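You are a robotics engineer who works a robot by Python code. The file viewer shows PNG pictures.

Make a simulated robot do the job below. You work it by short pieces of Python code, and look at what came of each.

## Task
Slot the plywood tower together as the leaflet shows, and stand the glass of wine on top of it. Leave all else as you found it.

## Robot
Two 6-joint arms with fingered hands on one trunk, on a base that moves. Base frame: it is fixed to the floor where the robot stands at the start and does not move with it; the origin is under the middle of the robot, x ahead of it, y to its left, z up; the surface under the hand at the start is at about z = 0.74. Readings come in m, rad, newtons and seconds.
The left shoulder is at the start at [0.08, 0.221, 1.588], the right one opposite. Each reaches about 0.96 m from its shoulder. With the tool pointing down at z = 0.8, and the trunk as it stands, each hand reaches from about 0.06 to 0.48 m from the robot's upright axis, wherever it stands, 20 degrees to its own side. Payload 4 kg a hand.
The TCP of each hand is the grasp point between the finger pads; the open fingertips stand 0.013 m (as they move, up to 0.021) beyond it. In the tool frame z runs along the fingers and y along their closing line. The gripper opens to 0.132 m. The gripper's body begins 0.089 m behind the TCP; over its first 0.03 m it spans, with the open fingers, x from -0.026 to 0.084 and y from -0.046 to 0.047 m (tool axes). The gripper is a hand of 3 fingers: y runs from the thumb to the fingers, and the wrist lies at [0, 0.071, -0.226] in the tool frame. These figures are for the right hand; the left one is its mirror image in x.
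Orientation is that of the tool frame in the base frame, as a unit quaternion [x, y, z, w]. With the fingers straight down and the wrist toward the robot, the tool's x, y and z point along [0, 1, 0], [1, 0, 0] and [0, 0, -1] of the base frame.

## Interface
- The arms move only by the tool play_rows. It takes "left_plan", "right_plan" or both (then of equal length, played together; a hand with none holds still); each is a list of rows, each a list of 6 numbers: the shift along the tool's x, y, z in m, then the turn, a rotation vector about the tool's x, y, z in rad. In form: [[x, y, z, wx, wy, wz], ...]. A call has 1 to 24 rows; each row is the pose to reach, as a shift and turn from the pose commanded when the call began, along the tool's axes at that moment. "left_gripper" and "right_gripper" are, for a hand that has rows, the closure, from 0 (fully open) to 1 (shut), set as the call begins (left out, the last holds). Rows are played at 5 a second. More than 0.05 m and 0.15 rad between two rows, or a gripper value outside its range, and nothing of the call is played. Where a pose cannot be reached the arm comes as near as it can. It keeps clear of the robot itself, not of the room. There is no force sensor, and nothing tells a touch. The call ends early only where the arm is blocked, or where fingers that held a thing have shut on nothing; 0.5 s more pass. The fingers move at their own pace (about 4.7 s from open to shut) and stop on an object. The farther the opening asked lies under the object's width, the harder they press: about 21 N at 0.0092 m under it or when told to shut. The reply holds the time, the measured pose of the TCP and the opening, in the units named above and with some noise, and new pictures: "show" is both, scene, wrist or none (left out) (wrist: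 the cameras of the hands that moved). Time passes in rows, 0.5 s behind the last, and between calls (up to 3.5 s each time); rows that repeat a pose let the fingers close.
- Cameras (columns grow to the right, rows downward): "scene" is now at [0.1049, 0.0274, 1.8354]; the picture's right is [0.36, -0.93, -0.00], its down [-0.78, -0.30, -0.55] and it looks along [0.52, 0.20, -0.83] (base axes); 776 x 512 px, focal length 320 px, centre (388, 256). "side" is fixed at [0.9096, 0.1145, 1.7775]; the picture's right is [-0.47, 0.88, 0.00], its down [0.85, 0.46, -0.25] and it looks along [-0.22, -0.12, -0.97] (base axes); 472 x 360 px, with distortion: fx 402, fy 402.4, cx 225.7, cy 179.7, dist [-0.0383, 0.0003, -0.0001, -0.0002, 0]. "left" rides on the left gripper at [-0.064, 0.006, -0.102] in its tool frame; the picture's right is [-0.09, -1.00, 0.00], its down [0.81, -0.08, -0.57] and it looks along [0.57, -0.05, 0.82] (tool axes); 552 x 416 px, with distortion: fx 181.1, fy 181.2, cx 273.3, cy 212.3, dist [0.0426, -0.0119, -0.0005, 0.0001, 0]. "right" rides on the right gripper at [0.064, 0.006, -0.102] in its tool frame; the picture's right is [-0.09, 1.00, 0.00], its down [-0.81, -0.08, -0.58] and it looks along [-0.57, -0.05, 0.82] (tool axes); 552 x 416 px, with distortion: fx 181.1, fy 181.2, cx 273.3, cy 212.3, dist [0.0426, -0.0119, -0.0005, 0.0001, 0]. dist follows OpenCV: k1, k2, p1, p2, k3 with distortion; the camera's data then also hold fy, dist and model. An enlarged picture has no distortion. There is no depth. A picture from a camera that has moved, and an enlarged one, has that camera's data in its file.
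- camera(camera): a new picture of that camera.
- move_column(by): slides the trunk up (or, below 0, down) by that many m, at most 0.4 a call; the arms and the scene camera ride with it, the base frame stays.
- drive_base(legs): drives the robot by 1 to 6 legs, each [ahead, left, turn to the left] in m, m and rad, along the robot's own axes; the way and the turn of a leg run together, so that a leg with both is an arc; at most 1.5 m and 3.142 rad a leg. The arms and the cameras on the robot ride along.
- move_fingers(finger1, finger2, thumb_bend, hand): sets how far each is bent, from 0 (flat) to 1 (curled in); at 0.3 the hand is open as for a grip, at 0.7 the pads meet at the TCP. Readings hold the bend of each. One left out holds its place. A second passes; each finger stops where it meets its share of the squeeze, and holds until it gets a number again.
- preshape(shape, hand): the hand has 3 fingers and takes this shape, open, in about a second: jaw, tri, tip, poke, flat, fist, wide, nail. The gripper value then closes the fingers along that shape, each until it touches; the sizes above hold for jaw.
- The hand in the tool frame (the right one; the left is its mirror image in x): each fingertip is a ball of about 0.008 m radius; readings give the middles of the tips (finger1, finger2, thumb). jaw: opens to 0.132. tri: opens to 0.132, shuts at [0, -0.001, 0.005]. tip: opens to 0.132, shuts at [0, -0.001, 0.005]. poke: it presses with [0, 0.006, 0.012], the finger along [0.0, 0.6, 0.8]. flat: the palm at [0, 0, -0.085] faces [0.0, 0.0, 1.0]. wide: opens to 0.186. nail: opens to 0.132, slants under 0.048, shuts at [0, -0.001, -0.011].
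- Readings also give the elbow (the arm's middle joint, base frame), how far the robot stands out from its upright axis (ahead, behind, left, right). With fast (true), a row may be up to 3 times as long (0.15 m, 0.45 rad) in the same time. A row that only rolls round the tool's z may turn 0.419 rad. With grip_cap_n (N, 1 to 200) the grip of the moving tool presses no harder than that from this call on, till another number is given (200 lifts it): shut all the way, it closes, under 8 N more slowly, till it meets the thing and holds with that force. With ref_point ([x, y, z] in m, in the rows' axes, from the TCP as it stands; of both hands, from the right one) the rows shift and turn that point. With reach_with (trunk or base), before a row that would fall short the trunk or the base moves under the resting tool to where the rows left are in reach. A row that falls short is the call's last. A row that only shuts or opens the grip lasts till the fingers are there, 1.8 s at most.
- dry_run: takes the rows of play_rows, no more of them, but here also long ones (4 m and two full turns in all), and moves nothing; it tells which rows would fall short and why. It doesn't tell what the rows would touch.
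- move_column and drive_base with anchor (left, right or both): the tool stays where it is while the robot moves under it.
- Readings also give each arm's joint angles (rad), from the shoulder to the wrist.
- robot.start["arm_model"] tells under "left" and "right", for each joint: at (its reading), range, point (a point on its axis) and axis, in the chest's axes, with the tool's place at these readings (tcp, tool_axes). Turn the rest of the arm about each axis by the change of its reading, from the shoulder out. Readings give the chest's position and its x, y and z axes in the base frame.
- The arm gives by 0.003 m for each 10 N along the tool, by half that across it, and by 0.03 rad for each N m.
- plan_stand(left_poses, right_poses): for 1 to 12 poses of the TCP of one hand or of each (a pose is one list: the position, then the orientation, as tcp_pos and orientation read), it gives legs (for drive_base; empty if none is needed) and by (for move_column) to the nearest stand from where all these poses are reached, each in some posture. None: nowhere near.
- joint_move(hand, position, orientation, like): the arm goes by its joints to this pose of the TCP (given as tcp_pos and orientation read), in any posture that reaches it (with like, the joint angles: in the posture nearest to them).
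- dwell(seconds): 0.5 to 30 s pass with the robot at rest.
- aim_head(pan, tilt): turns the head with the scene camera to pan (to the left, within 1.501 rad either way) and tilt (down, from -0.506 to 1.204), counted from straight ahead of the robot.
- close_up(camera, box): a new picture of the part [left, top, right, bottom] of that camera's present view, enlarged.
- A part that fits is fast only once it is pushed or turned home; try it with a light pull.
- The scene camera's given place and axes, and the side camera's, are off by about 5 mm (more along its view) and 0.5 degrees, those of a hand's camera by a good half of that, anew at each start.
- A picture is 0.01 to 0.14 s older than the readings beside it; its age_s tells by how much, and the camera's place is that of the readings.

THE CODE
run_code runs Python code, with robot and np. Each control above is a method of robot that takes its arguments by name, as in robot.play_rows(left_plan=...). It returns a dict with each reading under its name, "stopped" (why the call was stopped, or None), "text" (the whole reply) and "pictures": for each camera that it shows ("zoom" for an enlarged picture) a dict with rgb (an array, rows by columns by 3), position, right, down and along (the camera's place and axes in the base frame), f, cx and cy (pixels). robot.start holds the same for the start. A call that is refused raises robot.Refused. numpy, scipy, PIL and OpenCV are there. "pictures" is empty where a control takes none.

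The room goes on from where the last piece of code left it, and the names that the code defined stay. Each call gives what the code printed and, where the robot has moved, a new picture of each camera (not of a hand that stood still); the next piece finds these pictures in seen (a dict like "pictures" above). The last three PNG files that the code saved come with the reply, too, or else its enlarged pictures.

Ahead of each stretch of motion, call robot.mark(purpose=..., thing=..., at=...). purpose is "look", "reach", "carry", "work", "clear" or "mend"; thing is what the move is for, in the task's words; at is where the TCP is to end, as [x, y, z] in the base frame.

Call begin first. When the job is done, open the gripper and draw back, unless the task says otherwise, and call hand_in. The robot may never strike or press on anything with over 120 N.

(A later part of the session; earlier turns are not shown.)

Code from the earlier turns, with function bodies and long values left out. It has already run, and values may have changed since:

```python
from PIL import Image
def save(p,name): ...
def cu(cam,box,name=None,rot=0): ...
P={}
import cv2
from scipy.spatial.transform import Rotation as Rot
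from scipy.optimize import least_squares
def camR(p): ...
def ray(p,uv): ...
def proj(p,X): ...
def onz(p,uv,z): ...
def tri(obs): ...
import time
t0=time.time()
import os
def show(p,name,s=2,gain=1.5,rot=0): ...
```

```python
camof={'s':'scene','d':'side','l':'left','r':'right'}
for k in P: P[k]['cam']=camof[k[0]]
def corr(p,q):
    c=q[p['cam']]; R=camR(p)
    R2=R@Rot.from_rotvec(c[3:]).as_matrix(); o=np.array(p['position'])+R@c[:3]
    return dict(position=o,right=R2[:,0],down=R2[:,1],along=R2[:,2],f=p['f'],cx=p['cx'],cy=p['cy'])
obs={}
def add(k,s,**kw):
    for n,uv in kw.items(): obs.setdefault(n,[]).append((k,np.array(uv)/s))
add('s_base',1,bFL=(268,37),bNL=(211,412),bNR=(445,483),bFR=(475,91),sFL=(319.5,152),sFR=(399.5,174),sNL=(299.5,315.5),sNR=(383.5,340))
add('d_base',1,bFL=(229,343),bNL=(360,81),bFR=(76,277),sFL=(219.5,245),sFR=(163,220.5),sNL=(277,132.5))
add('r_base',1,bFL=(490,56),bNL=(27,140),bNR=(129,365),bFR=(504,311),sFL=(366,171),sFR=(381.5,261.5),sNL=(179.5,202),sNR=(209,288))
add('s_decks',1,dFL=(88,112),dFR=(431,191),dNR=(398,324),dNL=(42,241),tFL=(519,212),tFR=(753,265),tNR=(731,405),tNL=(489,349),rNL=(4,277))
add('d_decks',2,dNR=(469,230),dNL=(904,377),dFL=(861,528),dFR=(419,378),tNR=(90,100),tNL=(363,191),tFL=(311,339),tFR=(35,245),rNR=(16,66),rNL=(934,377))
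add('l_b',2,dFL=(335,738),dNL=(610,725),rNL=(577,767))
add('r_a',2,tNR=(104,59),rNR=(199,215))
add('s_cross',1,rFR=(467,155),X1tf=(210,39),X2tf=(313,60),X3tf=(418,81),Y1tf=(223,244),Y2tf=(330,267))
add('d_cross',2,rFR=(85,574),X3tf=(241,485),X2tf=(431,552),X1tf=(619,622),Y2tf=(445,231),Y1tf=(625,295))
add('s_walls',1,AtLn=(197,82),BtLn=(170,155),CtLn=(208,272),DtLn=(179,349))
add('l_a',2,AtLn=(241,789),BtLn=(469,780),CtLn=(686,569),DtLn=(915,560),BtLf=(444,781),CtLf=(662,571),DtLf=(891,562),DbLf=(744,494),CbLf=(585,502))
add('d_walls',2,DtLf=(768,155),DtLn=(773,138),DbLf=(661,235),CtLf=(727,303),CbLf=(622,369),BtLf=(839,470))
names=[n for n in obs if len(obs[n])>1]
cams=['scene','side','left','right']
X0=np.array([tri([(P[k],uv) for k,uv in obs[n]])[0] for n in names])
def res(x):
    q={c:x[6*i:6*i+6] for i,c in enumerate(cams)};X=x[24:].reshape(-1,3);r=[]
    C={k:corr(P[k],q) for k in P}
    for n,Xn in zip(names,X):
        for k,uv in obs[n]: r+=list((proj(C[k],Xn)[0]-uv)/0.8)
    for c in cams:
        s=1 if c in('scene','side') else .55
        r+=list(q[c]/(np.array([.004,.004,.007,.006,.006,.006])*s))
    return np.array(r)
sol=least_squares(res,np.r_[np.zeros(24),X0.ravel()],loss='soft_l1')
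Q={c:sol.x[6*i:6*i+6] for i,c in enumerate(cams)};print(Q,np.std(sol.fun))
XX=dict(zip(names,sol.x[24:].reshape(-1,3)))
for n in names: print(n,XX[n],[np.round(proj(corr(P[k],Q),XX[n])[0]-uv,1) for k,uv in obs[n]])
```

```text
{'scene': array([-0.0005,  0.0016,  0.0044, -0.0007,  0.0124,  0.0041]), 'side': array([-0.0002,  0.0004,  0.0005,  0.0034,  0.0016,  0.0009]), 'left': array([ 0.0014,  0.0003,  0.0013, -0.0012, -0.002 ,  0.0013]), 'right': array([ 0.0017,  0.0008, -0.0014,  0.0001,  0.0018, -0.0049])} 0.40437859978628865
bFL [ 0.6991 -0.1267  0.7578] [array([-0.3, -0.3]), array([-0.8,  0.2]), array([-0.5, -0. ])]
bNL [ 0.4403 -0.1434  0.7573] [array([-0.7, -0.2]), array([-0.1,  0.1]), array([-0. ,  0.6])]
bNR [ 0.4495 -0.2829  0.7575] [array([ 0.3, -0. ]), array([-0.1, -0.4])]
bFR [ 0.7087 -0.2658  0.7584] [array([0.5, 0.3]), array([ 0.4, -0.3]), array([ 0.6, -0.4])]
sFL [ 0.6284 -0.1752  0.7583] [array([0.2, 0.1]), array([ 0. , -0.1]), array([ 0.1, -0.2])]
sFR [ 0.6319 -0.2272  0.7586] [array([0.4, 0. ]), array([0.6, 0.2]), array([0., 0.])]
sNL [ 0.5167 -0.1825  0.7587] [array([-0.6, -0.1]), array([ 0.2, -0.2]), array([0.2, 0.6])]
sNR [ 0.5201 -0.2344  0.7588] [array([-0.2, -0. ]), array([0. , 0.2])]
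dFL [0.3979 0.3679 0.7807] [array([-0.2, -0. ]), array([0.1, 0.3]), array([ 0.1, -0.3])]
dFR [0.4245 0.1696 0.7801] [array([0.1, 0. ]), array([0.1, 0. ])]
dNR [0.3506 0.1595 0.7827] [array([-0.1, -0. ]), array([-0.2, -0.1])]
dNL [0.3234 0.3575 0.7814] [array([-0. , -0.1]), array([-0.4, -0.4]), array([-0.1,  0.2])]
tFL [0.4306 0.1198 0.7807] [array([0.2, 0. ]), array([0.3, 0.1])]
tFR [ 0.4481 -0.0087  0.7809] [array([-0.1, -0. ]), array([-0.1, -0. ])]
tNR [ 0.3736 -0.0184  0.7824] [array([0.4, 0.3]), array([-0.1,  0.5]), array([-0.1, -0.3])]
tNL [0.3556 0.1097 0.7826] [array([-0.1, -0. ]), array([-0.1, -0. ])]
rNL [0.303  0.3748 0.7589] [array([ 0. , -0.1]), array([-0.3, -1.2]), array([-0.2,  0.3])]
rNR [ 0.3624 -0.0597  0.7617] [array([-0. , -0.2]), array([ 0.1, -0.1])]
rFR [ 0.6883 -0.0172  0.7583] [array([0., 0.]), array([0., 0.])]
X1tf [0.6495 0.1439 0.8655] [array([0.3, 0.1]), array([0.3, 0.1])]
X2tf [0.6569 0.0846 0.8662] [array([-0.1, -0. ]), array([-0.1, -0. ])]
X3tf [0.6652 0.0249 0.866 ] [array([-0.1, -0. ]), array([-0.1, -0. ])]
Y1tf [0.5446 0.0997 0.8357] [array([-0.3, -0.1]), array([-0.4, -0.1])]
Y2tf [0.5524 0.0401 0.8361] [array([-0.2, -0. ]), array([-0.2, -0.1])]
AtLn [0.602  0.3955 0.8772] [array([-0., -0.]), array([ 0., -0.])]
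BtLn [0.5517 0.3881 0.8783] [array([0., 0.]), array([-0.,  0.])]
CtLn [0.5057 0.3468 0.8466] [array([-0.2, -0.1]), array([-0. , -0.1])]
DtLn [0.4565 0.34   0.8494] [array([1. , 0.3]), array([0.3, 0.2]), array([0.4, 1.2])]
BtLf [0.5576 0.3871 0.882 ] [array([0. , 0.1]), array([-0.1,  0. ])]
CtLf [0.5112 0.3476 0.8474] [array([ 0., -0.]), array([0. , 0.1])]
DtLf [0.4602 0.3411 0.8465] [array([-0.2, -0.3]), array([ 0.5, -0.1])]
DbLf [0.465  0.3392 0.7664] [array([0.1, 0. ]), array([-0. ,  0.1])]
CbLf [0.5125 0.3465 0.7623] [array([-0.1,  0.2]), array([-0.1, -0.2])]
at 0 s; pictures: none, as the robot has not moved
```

```python
C={k:corr(P[k],Q) for k in P}
a=XX['rFR']-XX['rNR']; yawr=np.arctan2(a[1],a[0]); b=XX['rNL']-XX['rNR']; print(np.degrees(yawr),np.degrees(np.arctan2(b[1],b[0])))
yawr=np.radians(7.65)
ex=np.array([np.cos(yawr),np.sin(yawr),0]);ey=np.array([-np.sin(yawr),np.cos(yawr),0])
def onpl(p,uv,X0,n):
    o,d=ray(p,uv); return o+d*((X0-o)@n)/(d@n)
def loc(X): return np.round(np.array([X@ex,X@ey,X[2]])*1000,1)
for n in names: print(n,loc(XX[n]))
print('wall B near face')
for uv in [(170,155),(181,157),(198,207),(207,208),(199,163),(332,191),(341,239),(350,240),(352,195),(482,221),(487,270),(497,271),(502,226),(514,227),(511,319),(194,253),(413,206),(460,216),(219,166),(265,176)]: print(uv,loc(onpl(C['s_walls'],uv,XX['BtLn'],ex)))
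print('wall A')
for uv in [(436,123),(481,132),(435,130),(247,85),(293,94),(534,151),(530,248)]: print(uv,loc(onpl(C['s_walls'],uv,XX['AtLn'],ex)))
print('wall D')
for uv in [(179,349),(411,400),(413,460),(198,412),(206,385),(215,387),(386,425),(395,427),(312,378),(352,387),(234,361),(275,370)]: print(uv,loc(onpl(C['s_walls'],uv,XX['DtLn'],ex)))
print('deck')
for uv in [(135,139),(180,149),(177,159),(132,149),(196,153),(235,161),(272,170),(311,179),(327,183),(373,194),(104,228),(150,239),(101,238),(346,298)]: print(uv,loc(onz(C['s_decks'],uv,.781)))
print('top')
for uv in [(573,240),(613,249),(611,261),(652,259),(693,268),(554,335),(674,377)]: print(uv,loc(onz(C['s_decks'],uv,.781)))
print('base')
for uv in [(342,169),(387,161),(390,173),(345,181),(156,201),(199,193)]: print(uv,onz(C['r_base'],uv,.758))
print('cross')
for uv,z in [((326,261),.866),((511,326),.866),((698,393),.866),((523,24),.836),((698,85),.836)]: print(uv,loc(onz(C['d_cross'],np.array(uv)/2,z)))
```

```text
7.415553993243685 97.78705723260856
bFL [ 676.  -218.7  757.8]
bNL [ 417.3 -200.7  757.3]
bNR [ 407.8 -340.2  757.5]
bFR [ 667.  -357.8  758.4]
sFL [ 599.5 -257.3  758.3]
sFR [ 596.  -309.3  758.6]
sNL [ 487.8 -249.7  758.7]
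sNR [ 484.3 -301.6  758.8]
dFL [443.3 311.6 780.7]
dFR [443.3 111.6 780.1]
dNR [368.7 111.4 782.7]
dNL [368.1 311.3 781.4]
tFL [442.7  61.5 780.7]
tFR [443.  -68.3 780.9]
tNR [367.8 -68.  782.4]
tNL [367.1  61.4 782.6]
rNL [350.2 331.1 758.9]
rNR [ 351.2 -107.4  761.7]
rFR [ 679.8 -108.7  758.3]
X1tf [662.8  56.2 865.5]
X2tf [662.3  -3.6 866.2]
X3tf [662.6 -63.9 866. ]
Y1tf [553.   26.3 835.7]
Y2tf [552.8 -33.8 836.1]
AtLn [649.3 311.8 877.2]
BtLn [598.5 311.2 878.3]
CtLn [547.4 276.4 846.6]
DtLn [497.7 276.2 849.4]
BtLf [604.1 309.4 882. ]
CtLf [553.  276.5 847.4]
DtLf [501.5 276.8 846.5]
DbLf [506.1 274.3 766.4]
CbLf [554.  275.2 762.3]
wall B near face
(170, 155) [598.5 311.3 878.3]
(181, 157) [598.5 304.7 878.7]
(198, 207) [598.5 302.1 820.1]
(207, 208) [598.5 296.4 821.3]
(199, 163) [598.5 294.3 876. ]
(332, 191) [598.5 216.1 875.6]
(341, 239) [598.5 214.5 817.7]
(350, 240) [598.5 209.  818.9]
(352, 195) [598.5 204.4 875.8]
(482, 221) [598.5 129.3 877. ]
(487, 270) [598.5 126.4 817.4]
(497, 271) [598.5 120.4 818.9]
(502, 226) [598.5 117.9 876. ]
(514, 227) [598.5 111.1 877.8]
(511, 319) [598.5 111.3 757.9]
(194, 253) [598.5 313.1 755.4]
(413, 206) [598.5 169.  877.8]
(460, 216) [598.5 141.9 877.5]
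(219, 166) [598.5 282.3 877.4]
(265, 176) [598.5 255.2 876.8]
wall A
(436, 123) [649.3 168.2 885.6]
(481, 132) [649.3 141.9 885.7]
(435, 130) [649.3 169.  877.5]
(247, 85) [649.3 280.6 885.3]
(293, 94) [649.3 252.9 885.7]
(534, 151) [649.3 110.8 876.4]
(530, 248) [649.3 110.6 755.6]
wall D
(179, 349) [497.7 276.7 849.5]
(411, 400) [497.7 145.1 849.7]
(413, 460) [497.7 146.8 759.9]
(198, 412) [497.7 277.3 759.6]
(206, 385) [497.7 266.7 805.2]
(215, 387) [497.7 261.4 805.2]
(386, 425) [497.7 161.  805.2]
(395, 427) [497.7 155.8 805.2]
(312, 378) [497.7 200.8 850. ]
(352, 387) [497.7 178.2 849.7]
(234, 361) [497.7 245.1 849.7]
(275, 370) [497.7 221.8 849.8]
deck
(135, 139) [434.2 280.5 781. ]
(180, 149) [434.4 254.1 781. ]
(177, 159) [428.6 254.  781. ]
(132, 149) [428.4 280.3 781. ]
(196, 153) [434.3 244.7 781. ]
(235, 161) [434.8 222.1 781. ]
(272, 170) [434.5 200.6 781. ]
(311, 179) [434.5 178.1 781. ]
(327, 183) [434.4 168.8 781. ]
(373, 194) [434.1 142.4 781. ]
(104, 228) [382.6 280.9 781. ]
(150, 239) [382.5 254.5 781. ]
(101, 238) [377.  280.7 781. ]
(346, 298) [376.  142.1 781. ]
top
(573, 240) [434.2  29.5 781. ]
(613, 249) [434.3   7.3 781. ]
(611, 261) [427.7   7.2 781. ]
(652, 259) [433.8 -14.4 781. ]
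(693, 268) [434.  -36.9 781. ]
(554, 335) [382.3  29.3 781. ]
(674, 377) [375.5 -36.5 781. ]
base
(342, 169) [ 0.6148 -0.1731  0.758 ]
(387, 161) [ 0.6409 -0.1713  0.758 ]
(390, 173) [ 0.642  -0.1776  0.758 ]
(345, 181) [ 0.6156 -0.1796  0.758 ]
(156, 201) [ 0.5028 -0.1806  0.758 ]
(199, 193) [ 0.5294 -0.1785  0.758 ]
cross
(326, 261) [586.4 -63.8 866. ]
(511, 326) [586.4  -4.  866. ]
(698, 393) [586.8  56.  866. ]
(523, 24) [476.9 -33.2 836. ]
(698, 85) [477.2  26.2 836. ]
at 0 s; pictures: none, as the robot has not moved
```

```python
lib=r'''
import numpy as np, cv2
from PIL import Image
from scipy.spatial.transform import Rotation as Rot
from scipy.optimize import least_squares
from scipy.ndimage import map_coordinates, gaussian_filter1d
def T_(p,R):
    T=np.eye(4);T[:3,:3]=R;T[:3,3]=p;return T
def Rz(a): return Rot.from_rotvec([0,0,a]).as_matrix()
def T6(x): return T_(x[:3],Rot.from_rotvec(x[3:]).as_matrix())
def v6(T): return np.r_[T[:3,3],Rot.from_matrix(T[:3,:3]).as_rotvec()]
def ap(T,X): return np.asarray(X)@T[:3,:3].T+T[:3,3]
inv=np.linalg.inv
def loop(P): return [(P[i],P[(i+1)%len(P)]) for i in range(len(P))]
def rect(u0,u1,v0,v1,z): return [(u0,v0,z),(u1,v0,z),(u1,v1,z),(u0,v1,z)]
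def g_plate(L,W,T,slots,sw,g,bottom=True):
    a=rect(-L/2,L/2,-W/2,W/2,0);b=rect(-L/2,L/2,-W/2,W/2,-T)
    E=loop(a)+(loop(b) if bottom else [])+list(zip(a,b))
    for c,l in slots:
        for v in(-g,g): E+=loop(rect(c-l/2,c+l/2,v-sw/2,v+sw/2,0))
    return np.array(E,float),np.array([[[-L/2,-W/2,-T],[L/2,W/2,0]]])
def g_wall(L,H,T,ns,nw,chu,chz,tc,tl,th,bh,tch,tcz):
    E=[];B=[]
    xs=[-L/2]+[x for n in ns for x in(n-nw/2,n+nw/2)]+[L/2]
    B.append([[-L/2,-T/2,0],[L/2,T/2,H/2]])
    for i in range(0,len(xs),2):
        B.append([[xs[i],-T/2,H/2-.001],[xs[i+1],T/2,H-chz]])
        B.append([[xs[i]+(chu if i else 0),-T/2,H/2],[xs[i+1]-(chu if i<len(xs)-2 else 0),T/2,H]])
    pl=[(-L/2,0),(-L/2,H)]
    for n in ns: pl+=[(n-nw/2-chu,H),(n-nw/2,H-chz),(n-nw/2,H/2),(n+nw/2,H/2),(n+nw/2,H-chz),(n+nw/2+chu,H)]
    pl+=[(L/2,H),(L/2,0)]
    for v in(-T/2,T/2): E+=loop([(u,v,z) for u,z in pl])
    E+=[((u,-T/2,z),(u,T/2,z)) for u,z in pl]
    for c in(-tc,tc):
        for z0,s,h in((H,1,th),(0,-1,bh)):
            a=rect(c-tl/2,c+tl/2,-T/2,T/2,z0);b=rect(c-tl/2,c+tl/2,-T/2,T/2,z0+s*(h-tcz));d=rect(c-tl/2+tch,c+tl/2-tch,-T/2+tch,T/2-tch,z0+s*h)
            E+=list(zip(a,b))+loop(d)+loop(b)
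            z=sorted([z0-s*.001,z0+s*(h-tcz)]);B.append([[c-tl/2,-T/2,z[0]],[c+tl/2,T/2,z[1]]])
            z=sorted([z0,z0+s*h]);B.append([[c-tl/2+tch,-T/2+tch,z[0]],[c+tl/2-tch,T/2-tch,z[1]]])
    return np.array(E,float),np.array(B,float)
def g_cross(W,H,T,g,nw,chu,chz):
    E=[];B=[[[-W/2,-T/2,H/2],[W/2,T/2,H]]]
    xs=[-W/2,-g-nw/2,-g+nw/2,g-nw/2,g+nw/2,W/2]
    for i in range(0,6,2):
        B.append([[xs[i],-T/2,chz],[xs[i+1],T/2,H/2+.001]])
        B.append([[xs[i]+(chu if i else 0),-T/2,0],[xs[i+1]-(chu if i<4 else 0),T/2,H/2]])
    pl=[(-W/2,H),(-W/2,0)]
    for n in(-g,g): pl+=[(n-nw/2-chu,0),(n-nw/2,chz),(n-nw/2,H/2),(n+nw/2,H/2),(n+nw/2,chz),(n+nw/2+chu,0)]
    pl+=[(W/2,0),(W/2,H)]
    for v in(-T/2,T/2): E+=loop([(u,v,z) for u,z in pl])
    E+=[((u,-T/2,z),(u,T/2,z)) for u,z in pl]
    return np.array(E,float),np.array(B,float)
def geom(kind,d):
    if kind=='base': return g_plate(d['Lb'],d['Wb'],d['Tb'],[(-d['t1'],d['s1']),(d['t1'],d['s1'])],d['sw'],d['g'])
    if kind=='rack': return g_plate(d['Lr'],d['Wr'],d['Tr'],[],0,0,False)
    if kind=='deck': return g_plate(d['L1'],d['W'],d['Td'],[(s*d['t%d'%i],d['s%d'%i]) for s in(-1,1) for i in(1,2)],d['sw'],d['g'])
    if kind=='top': return g_plate(d['L2'],d['W'],d['Td'],[(s*d['t2'],d['s2']) for s in(-1,1)],d['sw'],d['g'])
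    if kind=='w1': return g_wall(d['L1'],d['H1'],d['T'],[-d['n1'],0,d['n1']],d['nw'],d['chu'],d['chz'],d['t1'],d['l1'],d['th'],d['bh1'],d['tch'],d['tcz'])
    if kind=='w2': return g_wall(d['L2'],d['H2'],d['T'],[-d['n2'],d['n2']],d['nw'],d['chu'],d['chz'],d['t2'],d['l2'],d['th'],d['bh2'],d['tch'],d['tcz'])
    if kind=='x1': return g_cross(d['Wx'],d['H1'],d['T'],d['g'],d['nw'],d['chu'],d['chz'])
    if kind=='x2': return g_cross(d['Wx'],d['H2'],d['T'],d['g'],d['nw'],d['chu'],d['chz'])
KIND=dict(base='base',rack='rack',deck='deck',top='top',A='w1',B='w1',C='w2',D='w2',X1='x1',X2='x1',X3='x1',Y1='x2',Y2='x2')
def occluded(o,X,poses,G,shr=.00025):
    occ=np.zeros(len(X),bool)
    for n,T in poses.items():
        Ti=inv(T);ol=ap(Ti,o);d=ap(Ti,X)-ol;d[np.abs(d)<1e-12]=1e-12
        for b in G[KIND[n]][1]:
            t0=(b[0]+shr-ol)/d;t1=(b[1]-shr-ol)/d
            a=np.minimum(t0,t1).max(1);e=np.maximum(t0,t1).min(1)
            occ|=(a<e)&(a<1)&(e>0)
    return occ
def prj(p,Tc,X):
    c=(X-Tc[:3,3])@Tc[:3,:3];z=np.maximum(c[:,2],1e-4)
    return np.c_[c[:,0]/z*p['f']+p['cx']+PIX,c[:,1]/z*p['f']+p['cy']+PIX],c[:,2]
PIX=-0.5
def samples(p,Tc,poses,G,step=6,names=None,margin=2.5):
    out=[];h,w=p['rgb'].shape[:2]
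    for n,T in poses.items():
        if names is not None and n not in names: continue
        E=G[KIND[n]][0];A=ap(T,E[:,0]);B=ap(T,E[:,1])
        ua,za=prj(p,Tc,A);ub,zb=prj(p,Tc,B)
        ln=np.minimum(np.linalg.norm(ub-ua,axis=1),3000)
        ei=[];tt=[]
        for i in range(len(E)):
            if ln[i]<2*margin+1 or max(za[i],zb[i])<.01: continue
            m=max(1,int((ln[i]-2*margin)/step));f=margin/ln[i]
            ei+=[i]*m;tt+=list(f+(1-2*f)*(np.arange(m)+.5)/m)
        if not ei: continue
        ei=np.array(ei);tt=np.array(tt)[:,None];X=A[ei]*(1-tt)+B[ei]*tt
        u,z=prj(p,Tc,X);ok=(z>.02)&(u[:,0]>3)&(u[:,0]<w-4)&(u[:,1]>3)&(u[:,1]<h-4)
        if not ok.any(): continue
        ei,tt,X,u,z=ei[ok],tt[ok],X[ok],u[ok],z[ok]
        ok=~occluded(Tc[:3,3],X,poses,G)
        if p.get('mask') is not None: ok&=~p['mask'][u[:,1].astype(int),u[:,0].astype(int)]
        if not ok.any(): continue
        ei,tt,X,u,z=ei[ok],tt[ok],X[ok],u[ok],z[ok]
        t=prj(p,Tc,X+(B[ei]-A[ei])*1e-4)[0]-u;t/=np.linalg.norm(t,axis=1)[:,None]+1e-15
        out.append(dict(n=n,ei=ei,t=tt,u=u,tan=t,nor=np.c_[-t[:,1],t[:,0]],z=z))
    return out
def search(p,s,r,thr=2.5):
    if 'fl' not in p: p['fl']=p['rgb'].astype(np.float32)
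    k=np.arange(-r-3,r+3.01,.5);prof=0
    for a in(-2,-1,0,1,2):
        xy=(s['u']+a*s['tan'])[:,None,:]+k[None,:,None]*s['nor'][:,None,:]
        prof=prof+cv2.remap(p['fl'],xy[...,0].astype(np.float32),xy[...,1].astype(np.float32),cv2.INTER_LINEAR,borderMode=cv2.BORDER_REPLICATE)/5
    g=np.linalg.norm(gaussian_filter1d(prof,1.6,axis=1,order=1),axis=2)*2
    pk=(g[:,1:-1]>=g[:,:-2])&(g[:,1:-1]>g[:,2:])&(np.abs(k[1:-1])<=r)
    sc=np.where(pk&(g[:,1:-1]>thr),np.sqrt(g[:,1:-1])*np.exp(-.5*(k[1:-1]/(r*.6))**2),0)
    j=sc.argmax(1)+1;i=np.arange(len(j));ok=sc.max(1)>0
    a,b,c=g[i,j-1],g[i,j],g[i,j+1];off=k[j]+.25*(a-c)/np.minimum(a-2*b+c,-1e-9)
    o={kk:(v[ok] if kk!='n' else v) for kk,v in s.items()}
    o['m']=(s['u']+off[:,None]*s['nor'])[ok];o['w']=np.minimum(b[ok]/10,1);o['off']=off[ok]
    return o
def overlay(p,Tc,poses,G,name=None,s=2,gain=1.4,names=None,step=4,crop=None):
    im=cv2.resize(p['rgb'],None,fx=s,fy=s,interpolation=cv2.INTER_CUBIC).astype(float)
    im=(255*np.clip(im/255*gain,0,1)**0.8).astype(np.uint8)
    for q in samples(p,Tc,poses,G,step,names,margin=.3):
        for u in q['u']: cv2.circle(im,(int(round(((u[0]+.5)*s-.5)*16)),int(round(((u[1]+.5)*s-.5)*16))),10,(0,255,0),-1,cv2.LINE_AA,4)
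    if crop: im=im[int(crop[1]*s):int(crop[3]*s),int(crop[0]*s):int(crop[2]*s)]
    if name: Image.fromarray(im).save(name)
    return im
'''
open('lib.py','w').write(lib); exec(lib)
DM={k:v/1000 for k,v in dict(T=6,Lb=260,Wb=140,Tb=18,t1=56,s1=26.4,t2=22,s2=22.4,sw=6.4,g=26,Lr=329,Wr=439,Tr=18,L1=200,L2=130,W=76,Wx=76,Td=12,H1=120,H2=90,n1=88,n2=53,nw=6.3,chu=2.5,chz=4,l1=26,l2=22,th=8,bh1=12,bh2=8,tch=1.2,tcz=2.5).items()}
def rk(x,y,z,a): return T_(ex*x/1000+ey*y/1000+np.array([0,0,z/1000]),Rz(yawr+a))
h=np.pi/2
W0=dict(base=T_([.5743,-.2048,.758],Rz(np.radians(3.73))),rack=rk(515.3,111.5,758,0),deck=rk(405.7,211.4,781,h),top=rk(405.2,-3.4,781,h),
 A=rk(653,211.3,757.5,h),B=rk(602,211.2,758,h),C=rk(551,211.4,758,h),D=rk(501,211.4,758,h),X1=rk(624.7,56,746,0),X2=rk(624.4,-3.8,746,0),X3=rk(624.5,-63.9,746,0),Y1=rk(515,26.3,746,0),Y2=rk(515,-33.5,746,0))
def GG(d): return {k:geom(k,d) for k in set(KIND.values())}
G=GG(DM)
def camT(p,Q): return T_(p['position'],camR(p))@T6(Q[p['cam']])
for k,n in(('s_walls','a.png'),('l_a','b.png'),('d_walls','c.png')): overlay(P[k],camT(P[k],Q),W0,G,n)
```

```text
at 0 s; pictures: a.png, b.png, c.png
```

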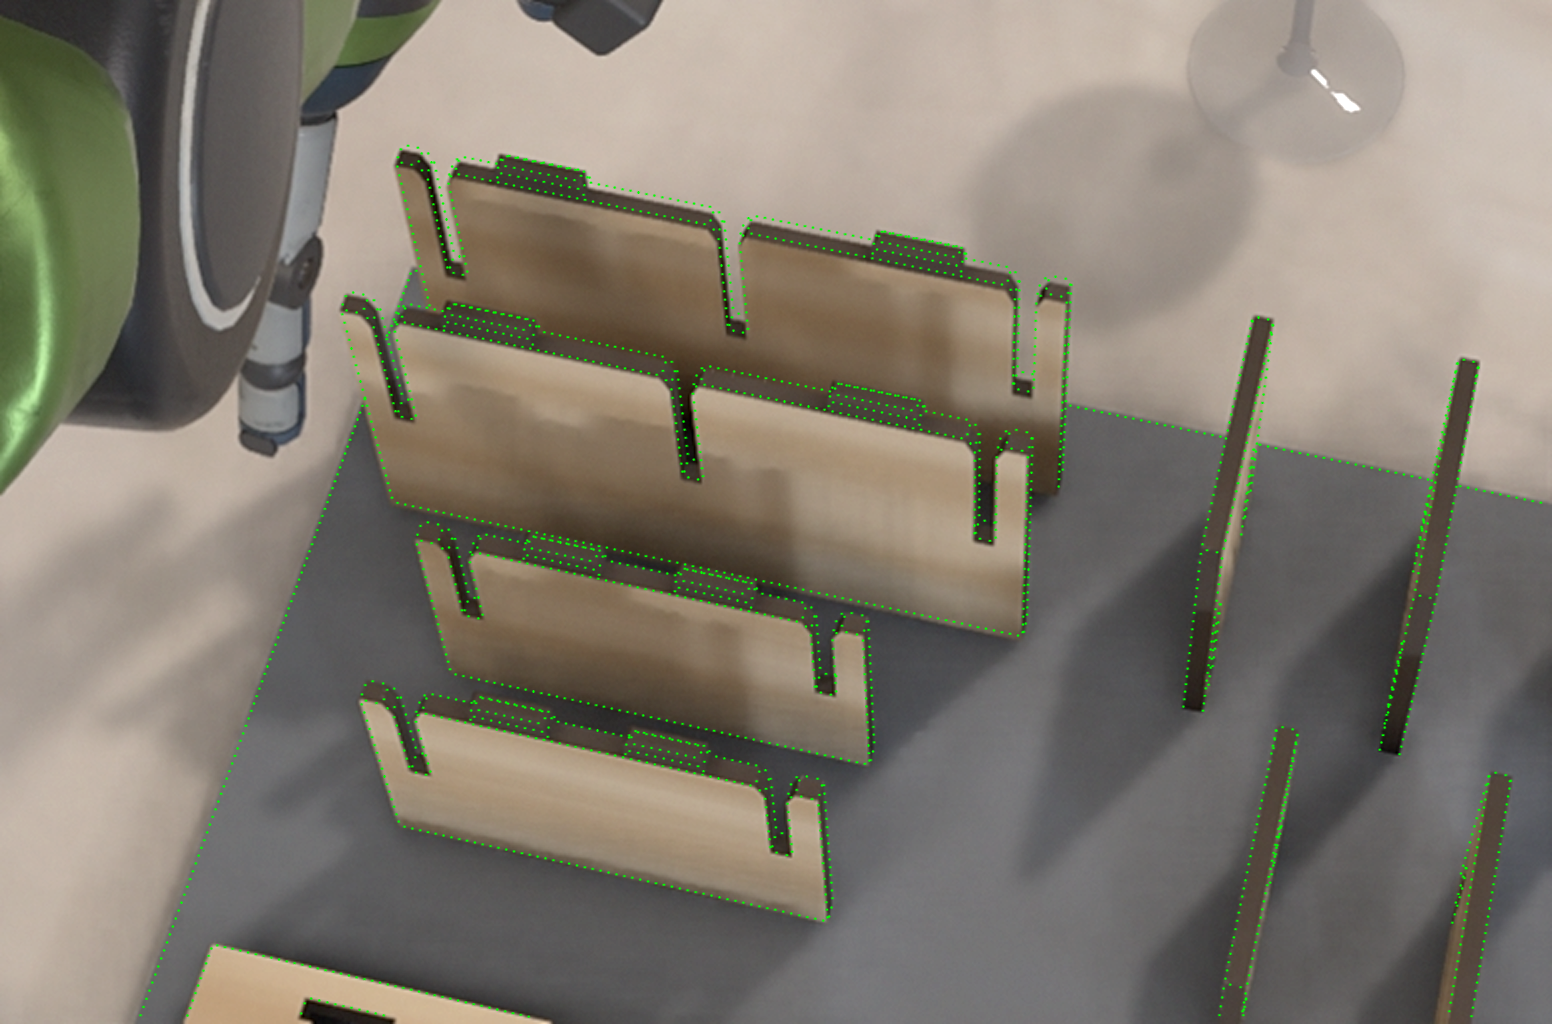

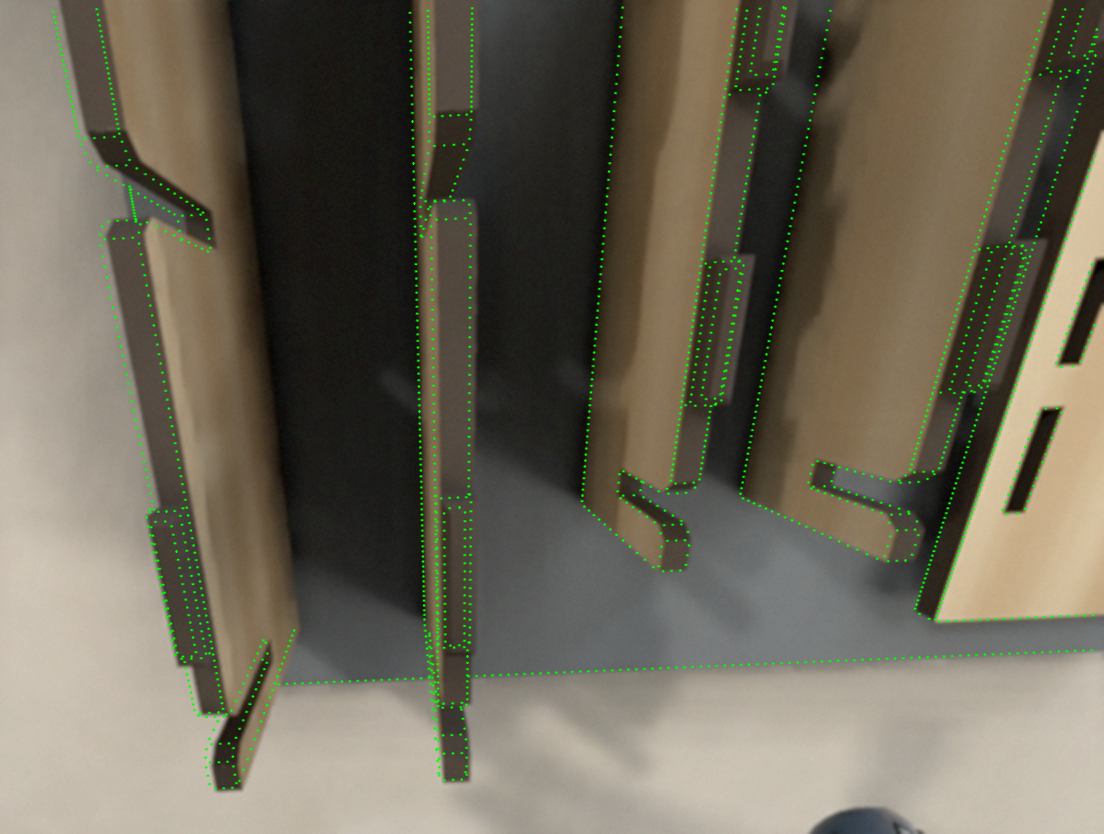

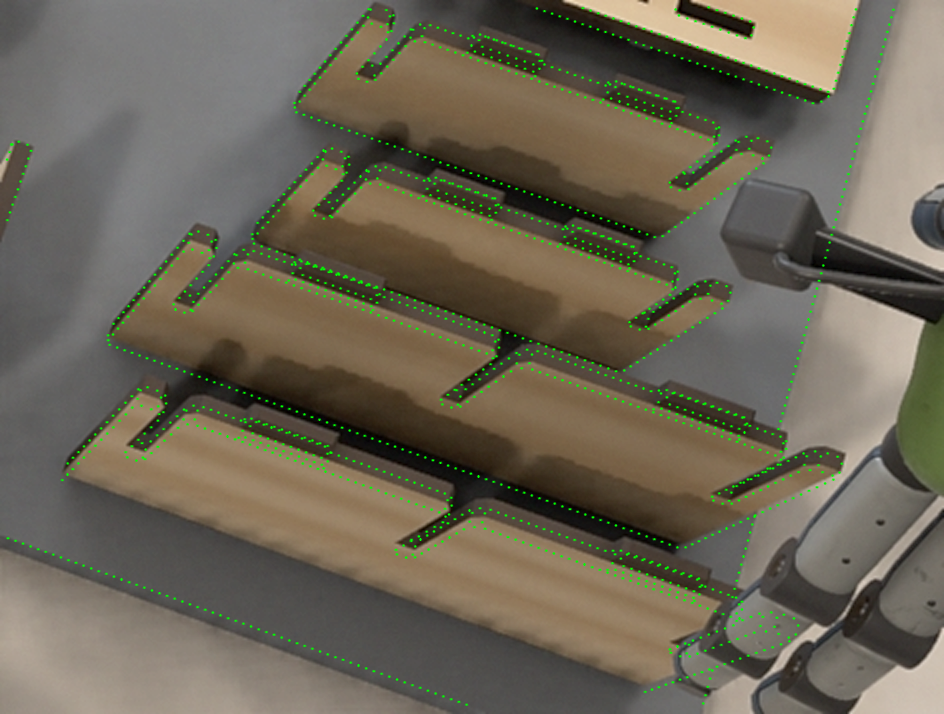

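```python
lib2=r'''
# state: ST[name]=4x4 ; picture: p['T0'] nominal camera pose, p['chain'] list of state names applied on right; p['cfg'] obj -> list of factors (name or 4x4)
def ev(ch,ST):
    T=np.eye(4)
    for c in ch: T=T@(ST[c] if isinstance(c,str) else c)
    return T
def pc(p,ST): return ev(p['chain'],ST),{n:ev(c,ST) for n,c in p['cfg'].items()}
DEL=[T6(np.eye(6)[i]*1e-6) for i in range(6)]
def solve(pics,ST,DM,free,prior,dims=(),radii=(6,4,3,2),step=7,names=None,verbose=True,sig=.8,dprior=.002):
    ST=dict(ST);DM=dict(DM);DM0=dict(DM);ix={n:6*i for i,n in enumerate(free)};N=6*len(free)+len(dims)
    for r in radii:
        G=GG(DM);M=[]
        for p in pics:
            Tc,po=pc(p,ST)
            nm=names
            if p.get('use') is not None: nm=[n for n in p['use'] if names is None or n in names]
            for s in samples(p,Tc,po,G,step,nm):
                o=search(p,s,r)
                if len(o['ei']): M.append((p,o))
        for it in range(3):
            G=GG(DM);Gd=[GG({**DM,k:DM[k]+1e-5}) for k in dims]
            H=np.zeros((N,N));b=np.zeros(N);allr=[];stat={}
            for p,o in M:
                n=o['n'];lp=lambda G:G[KIND[n]][0][o['ei'],0]*(1-o['t'])+G[KIND[n]][0][o['ei'],1]*o['t']
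                Xl=lp(G);f=lambda S:inv(ev(p['chain'],S))@ev(p['cfg'][n],S)
                T=f(ST);c=ap(T,Xl);u=c[:,:2]/c[:,2:]*p['f']+[p['cx']+PIX,p['cy']+PIX]
                res=((u-o['m'])*o['nor']).sum(1)
                g=np.c_[o['nor'],-(o['nor']*c[:,:2]).sum(1)/c[:,2]]*(p['f']/c[:,2:])
                cols=[];J=[]
                for k in set(x for x in list(p['chain'])+list(p['cfg'][n]) if isinstance(x,str) and x in ix):
                    for i in range(6):
                        T2=f({**ST,k:ST[k]@DEL[i]});J.append(((ap(T2,Xl)-c)*g).sum(1)*1e6);cols.append(ix[k]+i)
                for j,Gj in enumerate(Gd): J.append((((lp(Gj)-Xl)@T[:3,:3].T)*g).sum(1)*1e5);cols.append(6*len(free)+j)
                allr.append(res);stat.setdefault((p.get('id'),n),[]).extend(res)
                if not J: continue
                J=np.array(J).T;w=o['w']/(1+(res/max(.35,r/6))**2)/sig**2
                H[np.ix_(cols,cols)]+=J.T@(J*w[:,None]);b[cols]+=J.T@(w*res)
            for k in free:
                T0,sg=prior[k];sl=slice(ix[k],ix[k]+6);e=v6(inv(T0)@ST[k]);H[sl,sl]+=np.diag(1/np.array(sg)**2);b[sl]+=e/np.array(sg)**2
            for j,k in enumerate(dims): i=6*len(free)+j;H[i,i]+=1/dprior**2;b[i]+=(DM[k]-DM0[k])/dprior**2
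            dx=-np.linalg.solve(H,b)
            for k in free: ST[k]=ST[k]@T6(dx[ix[k]:ix[k]+6])
            for j,k in enumerate(dims): DM[k]+=dx[6*len(free)+j]
        a=np.abs(np.concatenate(allr))
    if verbose: print('n',len(a),'med',np.median(a).round(3),'inl',(a<.7).mean().round(2))
    sd=np.sqrt(np.diag(inv(H)));solve.sd={k:sd[ix[k]:ix[k]+6] for k in free};solve.sdd=dict(zip(dims,sd[6*len(free):]));solve.stat={k:(len(v),round(float(np.median(np.abs(v))),2)) for k,v in stat.items()}
    return ST,DM
def fmt(T):
    v=T[:3,3]*1000;e=Rot.from_matrix(T[:3,:3]).as_euler('xyz',degrees=True)
    return '[%8.2f %8.2f %8.2f] mm  [%7.2f %7.2f %7.2f] deg'%(*v,*e)
def ov(p,name,ST_=None,**k):
    Tc,po=pc(p,ST_ or ST);return overlay(p,Tc,po,GG(DM),name,**k)
def polymask(p,*polys,s=1):
    m=np.zeros(p['rgb'].shape[:2],np.uint8)
    for q in polys: cv2.fillPoly(m,[np.round(np.array(q)/s).astype(np.int32)],1)
    p['mask']=m>0
'''
open('lib2.py','w').write(lib2); exec(lib2)
ST={**{n+'0':T for n,T in W0.items()},**{c:T6(Q[c]) for c in cams}}
PR={}
for c in cams: PR[c]=(np.eye(4),np.array([.004,.004,.007,.007,.007,.007])*(1 if c in('scene','side') else .55))
for n,T in W0.items(): PR[n+'0']=(T,[.01,.01,.01]+([.0003,.0003] if n in('base','rack','deck','top') else [.02,.002])+[.05])
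for k,p in P.items():
    p['chain']=[T_(p['position'],camR(p)),p['cam']];p['cfg']={n:[n+'0'] for n in W0};p['id']=k
polymask(P['d_walls'],[(660,640),(900,400),(944,400),(944,714),(660,714)],[(720,175),(944,175),(944,330),(720,300)],s=2)
polymask(P['d_base'],[(0,0),(230,0),(255,80),(230,110),(150,80),(125,240),(0,240)])
pics0=[P[k] for k in ['s_base','d_base','r_base','s_walls','s_decks','s_cross','d_walls','d_decks','d_cross','l_a','l_b','r_a']]
DM['th']=.011;DM['Tr']=.016
t0=time.time()
dims=[k for k in DM if k not in('bh1','bh2')]
ST1,DM1=solve(pics0,ST,DM,list(PR),PR,dims,radii=(6,5,4,3,2,2))
print(time.time()-t0)
for k in ST1: print(k,fmt(ST1[k]),(solve.sd[k]*1000).round(1))
print({k:round(v*1000,2) for k,v in DM1.items()})
ST,DM=ST1,DM1
for k,n in(('s_decks','a.png'),('l_a','b.png'),('d_walls','c.png')): ov(P[k],n)
```

```text
n 8066 med 0.112 inl 0.93
3.514376163482666
base0 [  574.92  -204.77   758.40] mm  [  -0.00   -0.00    3.82] deg [1.4 1.5 1.8 0.3 0.3 2.1]
rack0 [  496.17   178.88   759.91] mm  [   0.00    0.00    7.52] deg [1.3 1.4 1.8 0.3 0.3 2.1]
deck0 [  374.20   263.48   781.94] mm  [   0.00   -0.00   97.50] deg [1.5 1.4 1.7 0.3 0.3 2.2]
top0 [  402.30    50.56   781.81] mm  [   0.00    0.00   97.50] deg [1.4 1.3 1.7 0.3 0.3 2.3]
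A0 [  616.76   295.50   760.07] mm  [  -0.02   -0.02   97.51] deg [1.4 1.3 1.8 0.8 1.  2.2]
B0 [  567.24   288.97   760.13] mm  [  -0.01   -0.04   97.54] deg [1.4 1.3 1.8 0.7 0.9 2.2]
C0 [  517.71   282.41   760.41] mm  [   0.01   -0.04   97.50] deg [1.4 1.3 1.8 0.9 1.1 2.2]
D0 [  468.24   275.92   760.27] mm  [  -0.00   -0.05   97.53] deg [1.4 1.3 1.8 0.8 1.  2.2]
X10 [  612.11   138.95   746.91] mm  [   0.15    0.01    7.51] deg [1.3 1.4 1.9 1.3 1.9 2.6]
X20 [  620.01    79.41   747.05] mm  [   0.08    0.00    7.49] deg [1.3 1.4 1.9 1.1 2.  2.5]
X30 [  627.84    19.90   746.95] mm  [   0.07    0.00    7.49] deg [1.3 1.4 1.9 1.3 1.9 2.5]
Y10 [  507.31    94.28   747.24] mm  [  -0.33   -0.01    7.32] deg [1.3 1.4 1.9 1.7 2.  2.6]
Y20 [  515.04    35.19   747.28] mm  [   0.02    0.00    7.53] deg [1.3 1.4 1.8 1.7 2.  2.5]
scene [   -0.81     1.76     4.77] mm  [   0.00    0.74    0.25] deg [1.7 1.6 2.5 0.7 1.3 1.8]
side [   -2.36     0.78     1.14] mm  [   0.20    0.20    0.00] deg [1.6 1.5 2.3 0.7 0.8 2.1]
left [    2.02     0.05     1.29] mm  [  -0.07   -0.21    0.15] deg [1.3 1.4 1.6 0.6 1.3 1.8]
right [    1.77    -0.29    -1.61] mm  [  -0.12    0.17   -0.30] deg [1.4 1.5 1.5 1.6 1.7 1.8]
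{'T': np.float64(5.92), 'Lb': np.float64(260.06), 'Wb': np.float64(140.01), 'Tb': np.float64(14.46), 't1': np.float64(55.97), 's1': np.float64(26.23), 't2': np.float64(21.96), 's2': np.float64(22.31), 'sw': np.float64(6.02), 'g': np.float64(25.97), 'Lr': np.float64(329.66), 'Wr': np.float64(439.67), 'Tr': np.float64(16.0), 'L1': np.float64(200.02), 'L2': np.float64(130.01), 'W': np.float64(76.2), 'Wx': np.float64(76.07), 'Td': np.float64(11.53), 'H1': np.float64(119.92), 'H2': np.float64(89.77), 'n1': np.float64(87.94), 'n2': np.float64(52.96), 'nw': np.float64(6.28), 'chu': np.float64(2.45), 'chz': np.float64(6.42), 'l1': np.float64(26.04), 'l2': np.float64(22.04), 'th': np.float64(11.39), 'bh1': 12.0, 'bh2': 8.0, 'tch': np.float64(1.25), 'tcz': np.float64(2.33)}
at 0 s; pictures: a.png, b.png, c.png
```

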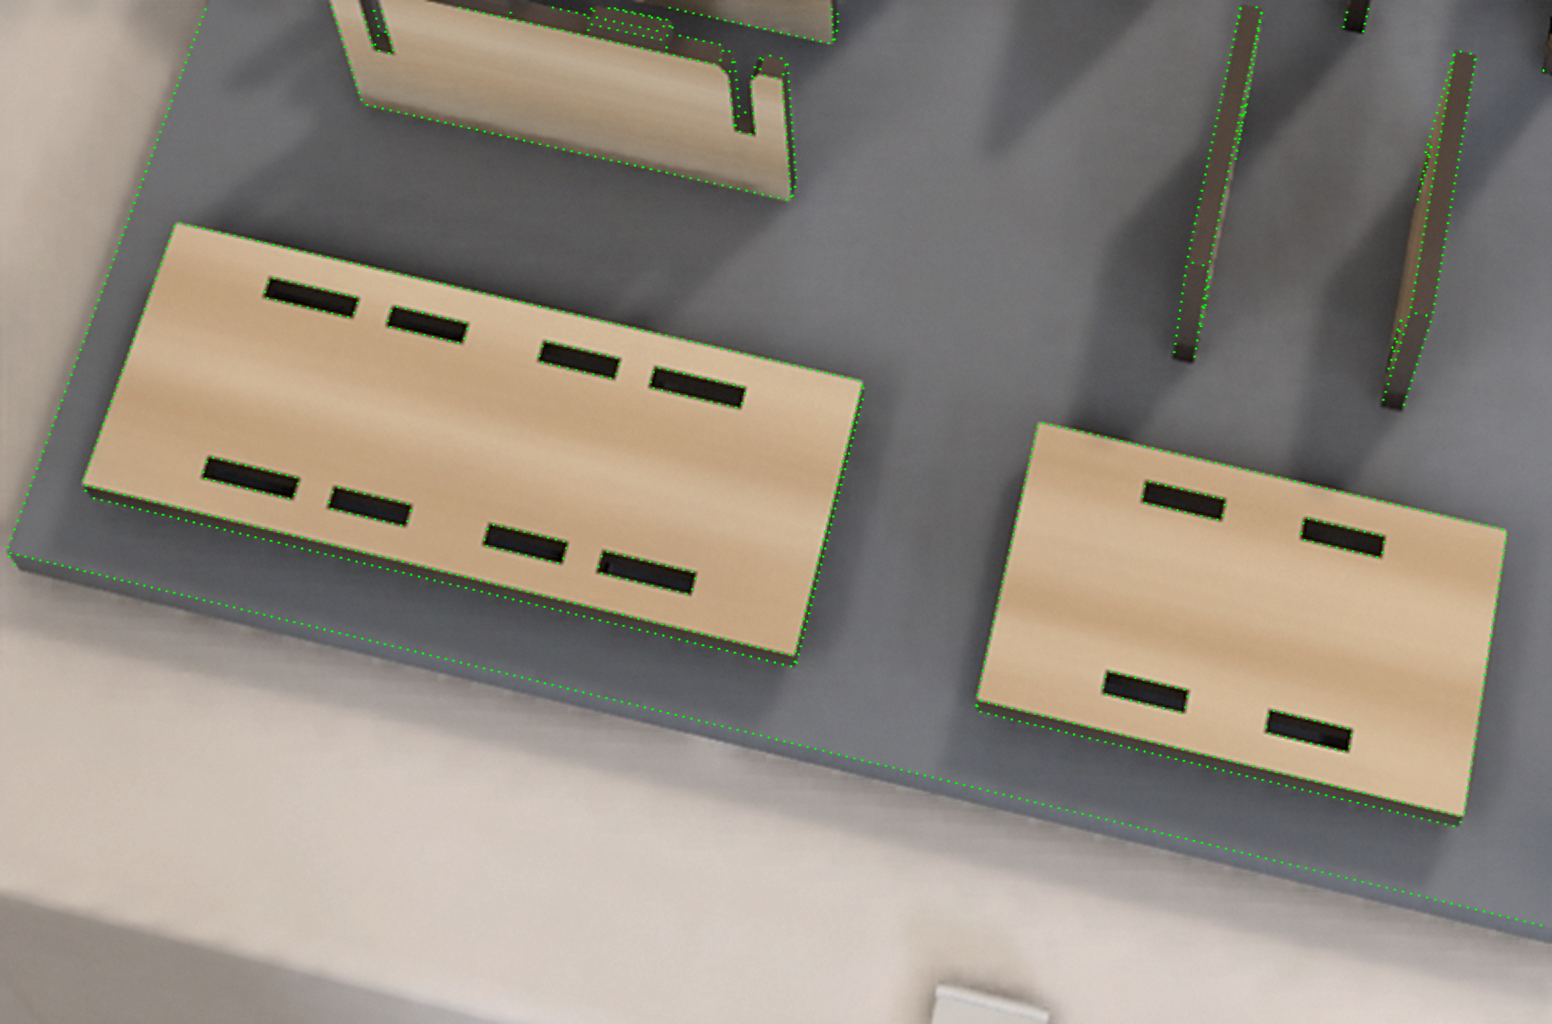

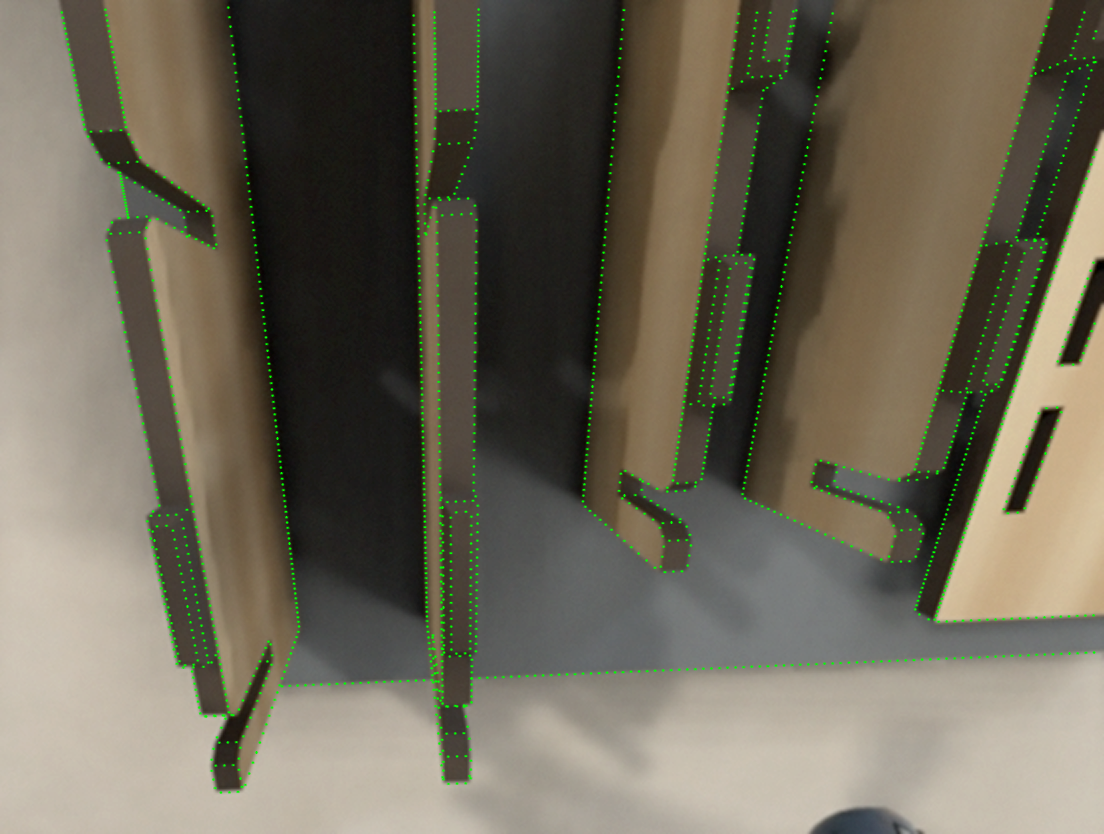

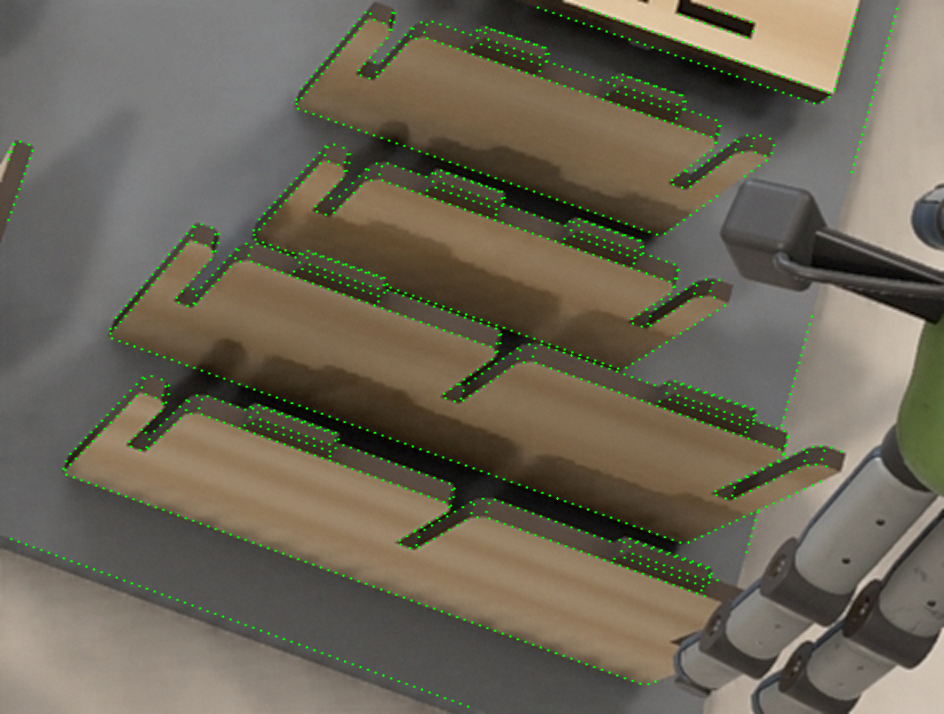

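```python
AM=robot.start['arm_model']
def fk(hand,q,pts=False):
    m=AM[hand];T=np.eye(4);ps=[];axs=[]
    for i in range(7):
        a=np.array(m['axis'][i]);p=np.array(m['point'][i])
        ps.append(ap(T,p));axs.append(T[:3,:3]@a)
        if i==2: continue
        R=Rot.from_rotvec(a/np.linalg.norm(a)*(q[i]-m['at'][i])).as_matrix();T=T@T_(p-R@p,R)
    R=np.array(m['tool_axes']).T;u,s,vt=np.linalg.svd(R)
    T=T@T_(m['tcp'],u@vt)
    return (T,np.array(ps),np.array(axs)) if pts else T
def ik(hand,Tg,q0,chest,n=40):
    Tg=inv(chest)@Tg;q=np.array(q0,float)
    for _ in range(n):
        T,ps,ax=fk(hand,q,True);e=np.r_[Tg[:3,3]-T[:3,3],.3*Rot.from_matrix(Tg[:3,:3]@T[:3,:3].T).as_rotvec()]
        if np.linalg.norm(e)<1e-5: break
        J=np.r_[np.cross(ax,T[:3,3]-ps).T,.3*ax.T]
        d=J.T@np.linalg.solve(J@J.T+1e-5*np.eye(6),e);q+=d*min(1,.3/np.abs(d).max())
    return q,np.linalg.norm(e)
def marg(hand,q):
    r=np.array(AM[hand]['range']);m=np.minimum(q-r[:,0],r[:,1]-q);m[2]=9;return m.min(),int(m.argmin())
R0=np.array([[0,1,0],[1,0,0],[0,0,-1.]]).T
def down(p,psi): return T_(p,Rz(np.radians(psi))@R0)
def CH(dz=0,x=0,y=0,th=0): return T_([x,y,0],Rz(th))@T_([.0064,.0004,1.5864+dz],np.eye(3))
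def sweep(hand,way,chest):
    q=np.array(AM[hand]['at']);T=chest@fk(hand,q);cur=np.r_[T[:3,3],0];out=[]
    for nm,w in way:
        w=np.array(w,float);worst=(9,0);emax=0
        for s in np.linspace(0,1,13)[1:]:
            c=cur*(1-s)+w*s;q,e=ik(hand,down(c[:3],c[3]),q,chest,15);worst=min(worst,marg(hand,q));emax=max(emax,e)
        cur=w;out.append((nm,q.round(2),round(marg(hand,q)[0],2),round(worst[0],2),worst[1],round(emax,3)))
    return out
for dz in(0,-.1):
  print('LEFT',dz)
  for o in sweep('left',[('A',(.617,.295,.855,7.5)),('Aup',(.617,.295,1.0,7.5)),('pl',(.575,-.23,.855,-86)),('X',(.62,.08,.845,-82.5)),('Xp',(.663,-.2,1.0,3.8)),('Xp',(.663,-.2,.855,3.8)),('deck',(.374,.263,.776,7.5)),('dp',(.575,-.205,.885,-86)),('Cp',(.575,-.23,.99,-86)),('Yp',(.63,-.2,1.07,3.8))],CH(dz)): print(*o)
for dz in(-.1,):
  print('LEFT',dz)
  for o in sweep('left',[('A',(.617,.295,.855,7.5)),('pl',(.575,-.23,.855,94)),('X',(.62,.08,.845,97.5)),('Xp',(.663,-.2,1.0,3.8))],CH(dz)): print(*o)
for dz in(0,-.2):
  print('RIGHT',dz)
  for o in sweep('right',[('A',(.617,.295,.855,187.5)),('pl',(.575,-.23,.855,94)),('X',(.62,.08,.845,97.5)),('Xp',(.663,-.2,1.0,3.8)),('Xp',(.663,-.2,1.0,183.8)),('Yp',(.63,-.2,1.07,183.8))],CH(dz)): print(*o)
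p=cu('side',[60,0,220,140]);show(p,'a.png')
p=cu('side',[365,135,472,245]);show(p,'b.png')
p=cu('scene',[480,230,600,320]);show(p,'c.png',s=1.5)
```

```text
LEFT 0
A [ 0.14  0.91  0.   -0.07 -0.01 -1.53 -0.01] -0.1 -0.1 3 0.071
Aup [ 0.14  0.77  0.    0.54 -0.   -2.02 -0.01] -0.01 -0.1 3 0.07
pl [-0.78  0.86  0.    0.2  -0.33 -1.61 -0.54] 0.16 0.0 5 0.168
X [-0.37  0.75  0.    0.2  -0.57 -1.36 -0.83] 0.16 0.16 3 0.146
Xp [-0.56  1.03  0.    0.2   0.32 -1.8   0.53] 0.16 0.02 5 0.141
Xp [-0.57  0.9   0.    0.2   0.32 -1.64  0.54] 0.16 0.08 5 0.203
deck [ 0.14  0.73  0.   -0.37 -0.01 -1.07 -0.  ] -0.4 -0.4 3 0.167
dp [-0.77  0.76  0.    0.42 -0.35 -1.75 -0.6 ] 0.26 -0.4 3 0.136
Cp [-0.81  0.89  0.    0.42 -0.39 -1.86 -0.68] 0.15 0.09 3 0.131
Yp [-0.59  0.99  0.    0.42  0.38 -1.98  0.65] 0.02 -0.07 5 0.102
LEFT -0.1
A [ 0.14  0.88  0.    0.22 -0.   -1.79 -0.01] 0.18 -0.12 3 0.019
Aup [ 0.14  1.44  0.   -0.58 -0.   -1.56 -0.  ] -0.61 -0.61 3 0.007
pl [-0.79  0.91  0.    0.3  -0.36 -1.78 -0.61] 0.23 -0.63 3 0.116
X [-0.37  0.89  0.    0.13 -0.6  -1.43 -0.86] 0.09 -0.07 3 0.097
Xp [-0.56  1.18  0.    0.13  0.34 -1.89  0.57] 0.09 -0.08 5 0.105
Xp [-0.57  1.03  0.    0.13  0.32 -1.73  0.56] 0.09 -0.01 5 0.157
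deck [ 0.14  0.01  0.    1.34 -0.01 -2.05 -0.01] -0.04 -0.05 5 0.121
dp [-0.78  0.96  0.    0.24 -0.39 -1.75 -0.64] 0.2 -0.1 5 0.085
Cp [-0.81  1.1   0.    0.24 -0.41 -1.88 -0.69] 0.13 -0.1 3 0.077
Yp [-0.59  1.2   0.    0.24  0.41 -2.    0.69] 0.01 -0.1 3 0.069
LEFT -0.1
A [ 0.14  0.88  0.    0.22 -0.   -1.79 -0.01] 0.18 -0.12 3 0.019
pl [-0.66  0.79  0.    0.42  0.65 -0.82  1.97] 0.39 0.09 5 0.025
X [-0.13  1.14  0.   -0.48  1.08 -0.78  0.99] -0.52 -0.52 3 0.017
Xp [-0.56  1.08  0.    0.34  0.39 -1.96  0.69] 0.04 -0.47 3 0.098
RIGHT 0
A [-0.82  0.72  0.    0.46 -0.45 -0.76 -2.14] 0.43 0.04 5 0.152
pl [-0.13  0.86  0.   -0.19 -0.9  -0.96 -0.87] -0.22 -0.22 3 0.141
X [-0.6   0.77  0.    0.25 -0.54 -1.41 -0.9 ] 0.21 -0.13 3 0.114
Xp [-0.04  0.94  0.    0.25 -0.02 -1.89 -0.03] 0.12 -0.09 3 0.098
Xp [-0.03  1.34  0.   -0.82 -3.27 -0.18  0.1 ] -0.86 -0.86 3 0.023
Yp [-0.03  1.56  0.   -1.15 -3.21 -0.28  0.05] -1.19 -1.19 3 0.0
RIGHT -0.2
A [-0.83  1.07  0.    0.18 -0.57 -0.76 -2.15] 0.14 -0.0 3 0.043
pl [-0.13  1.51  0.   -1.06 -1.05 -0.83 -0.64] -1.09 -1.09 3 0.016
X [-0.61  1.05  0.    0.13 -0.6  -1.56 -0.97] 0.1 -1.06 3 0.0
Xp [-0.04  1.57  0.   -0.52 -0.02 -1.75 -0.02] -0.56 -0.56 3 0.0
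Xp [-0.03  1.85  0.   -1.25 -3.37 -0.1   0.2 ] -1.29 -1.29 3 0.0
Yp [-0.03  2.06  0.   -1.45 -3.38 -0.09  0.21] -1.48 -1.48 3 0.0
at 0 s; pictures: a.png, b.png, c.png
```

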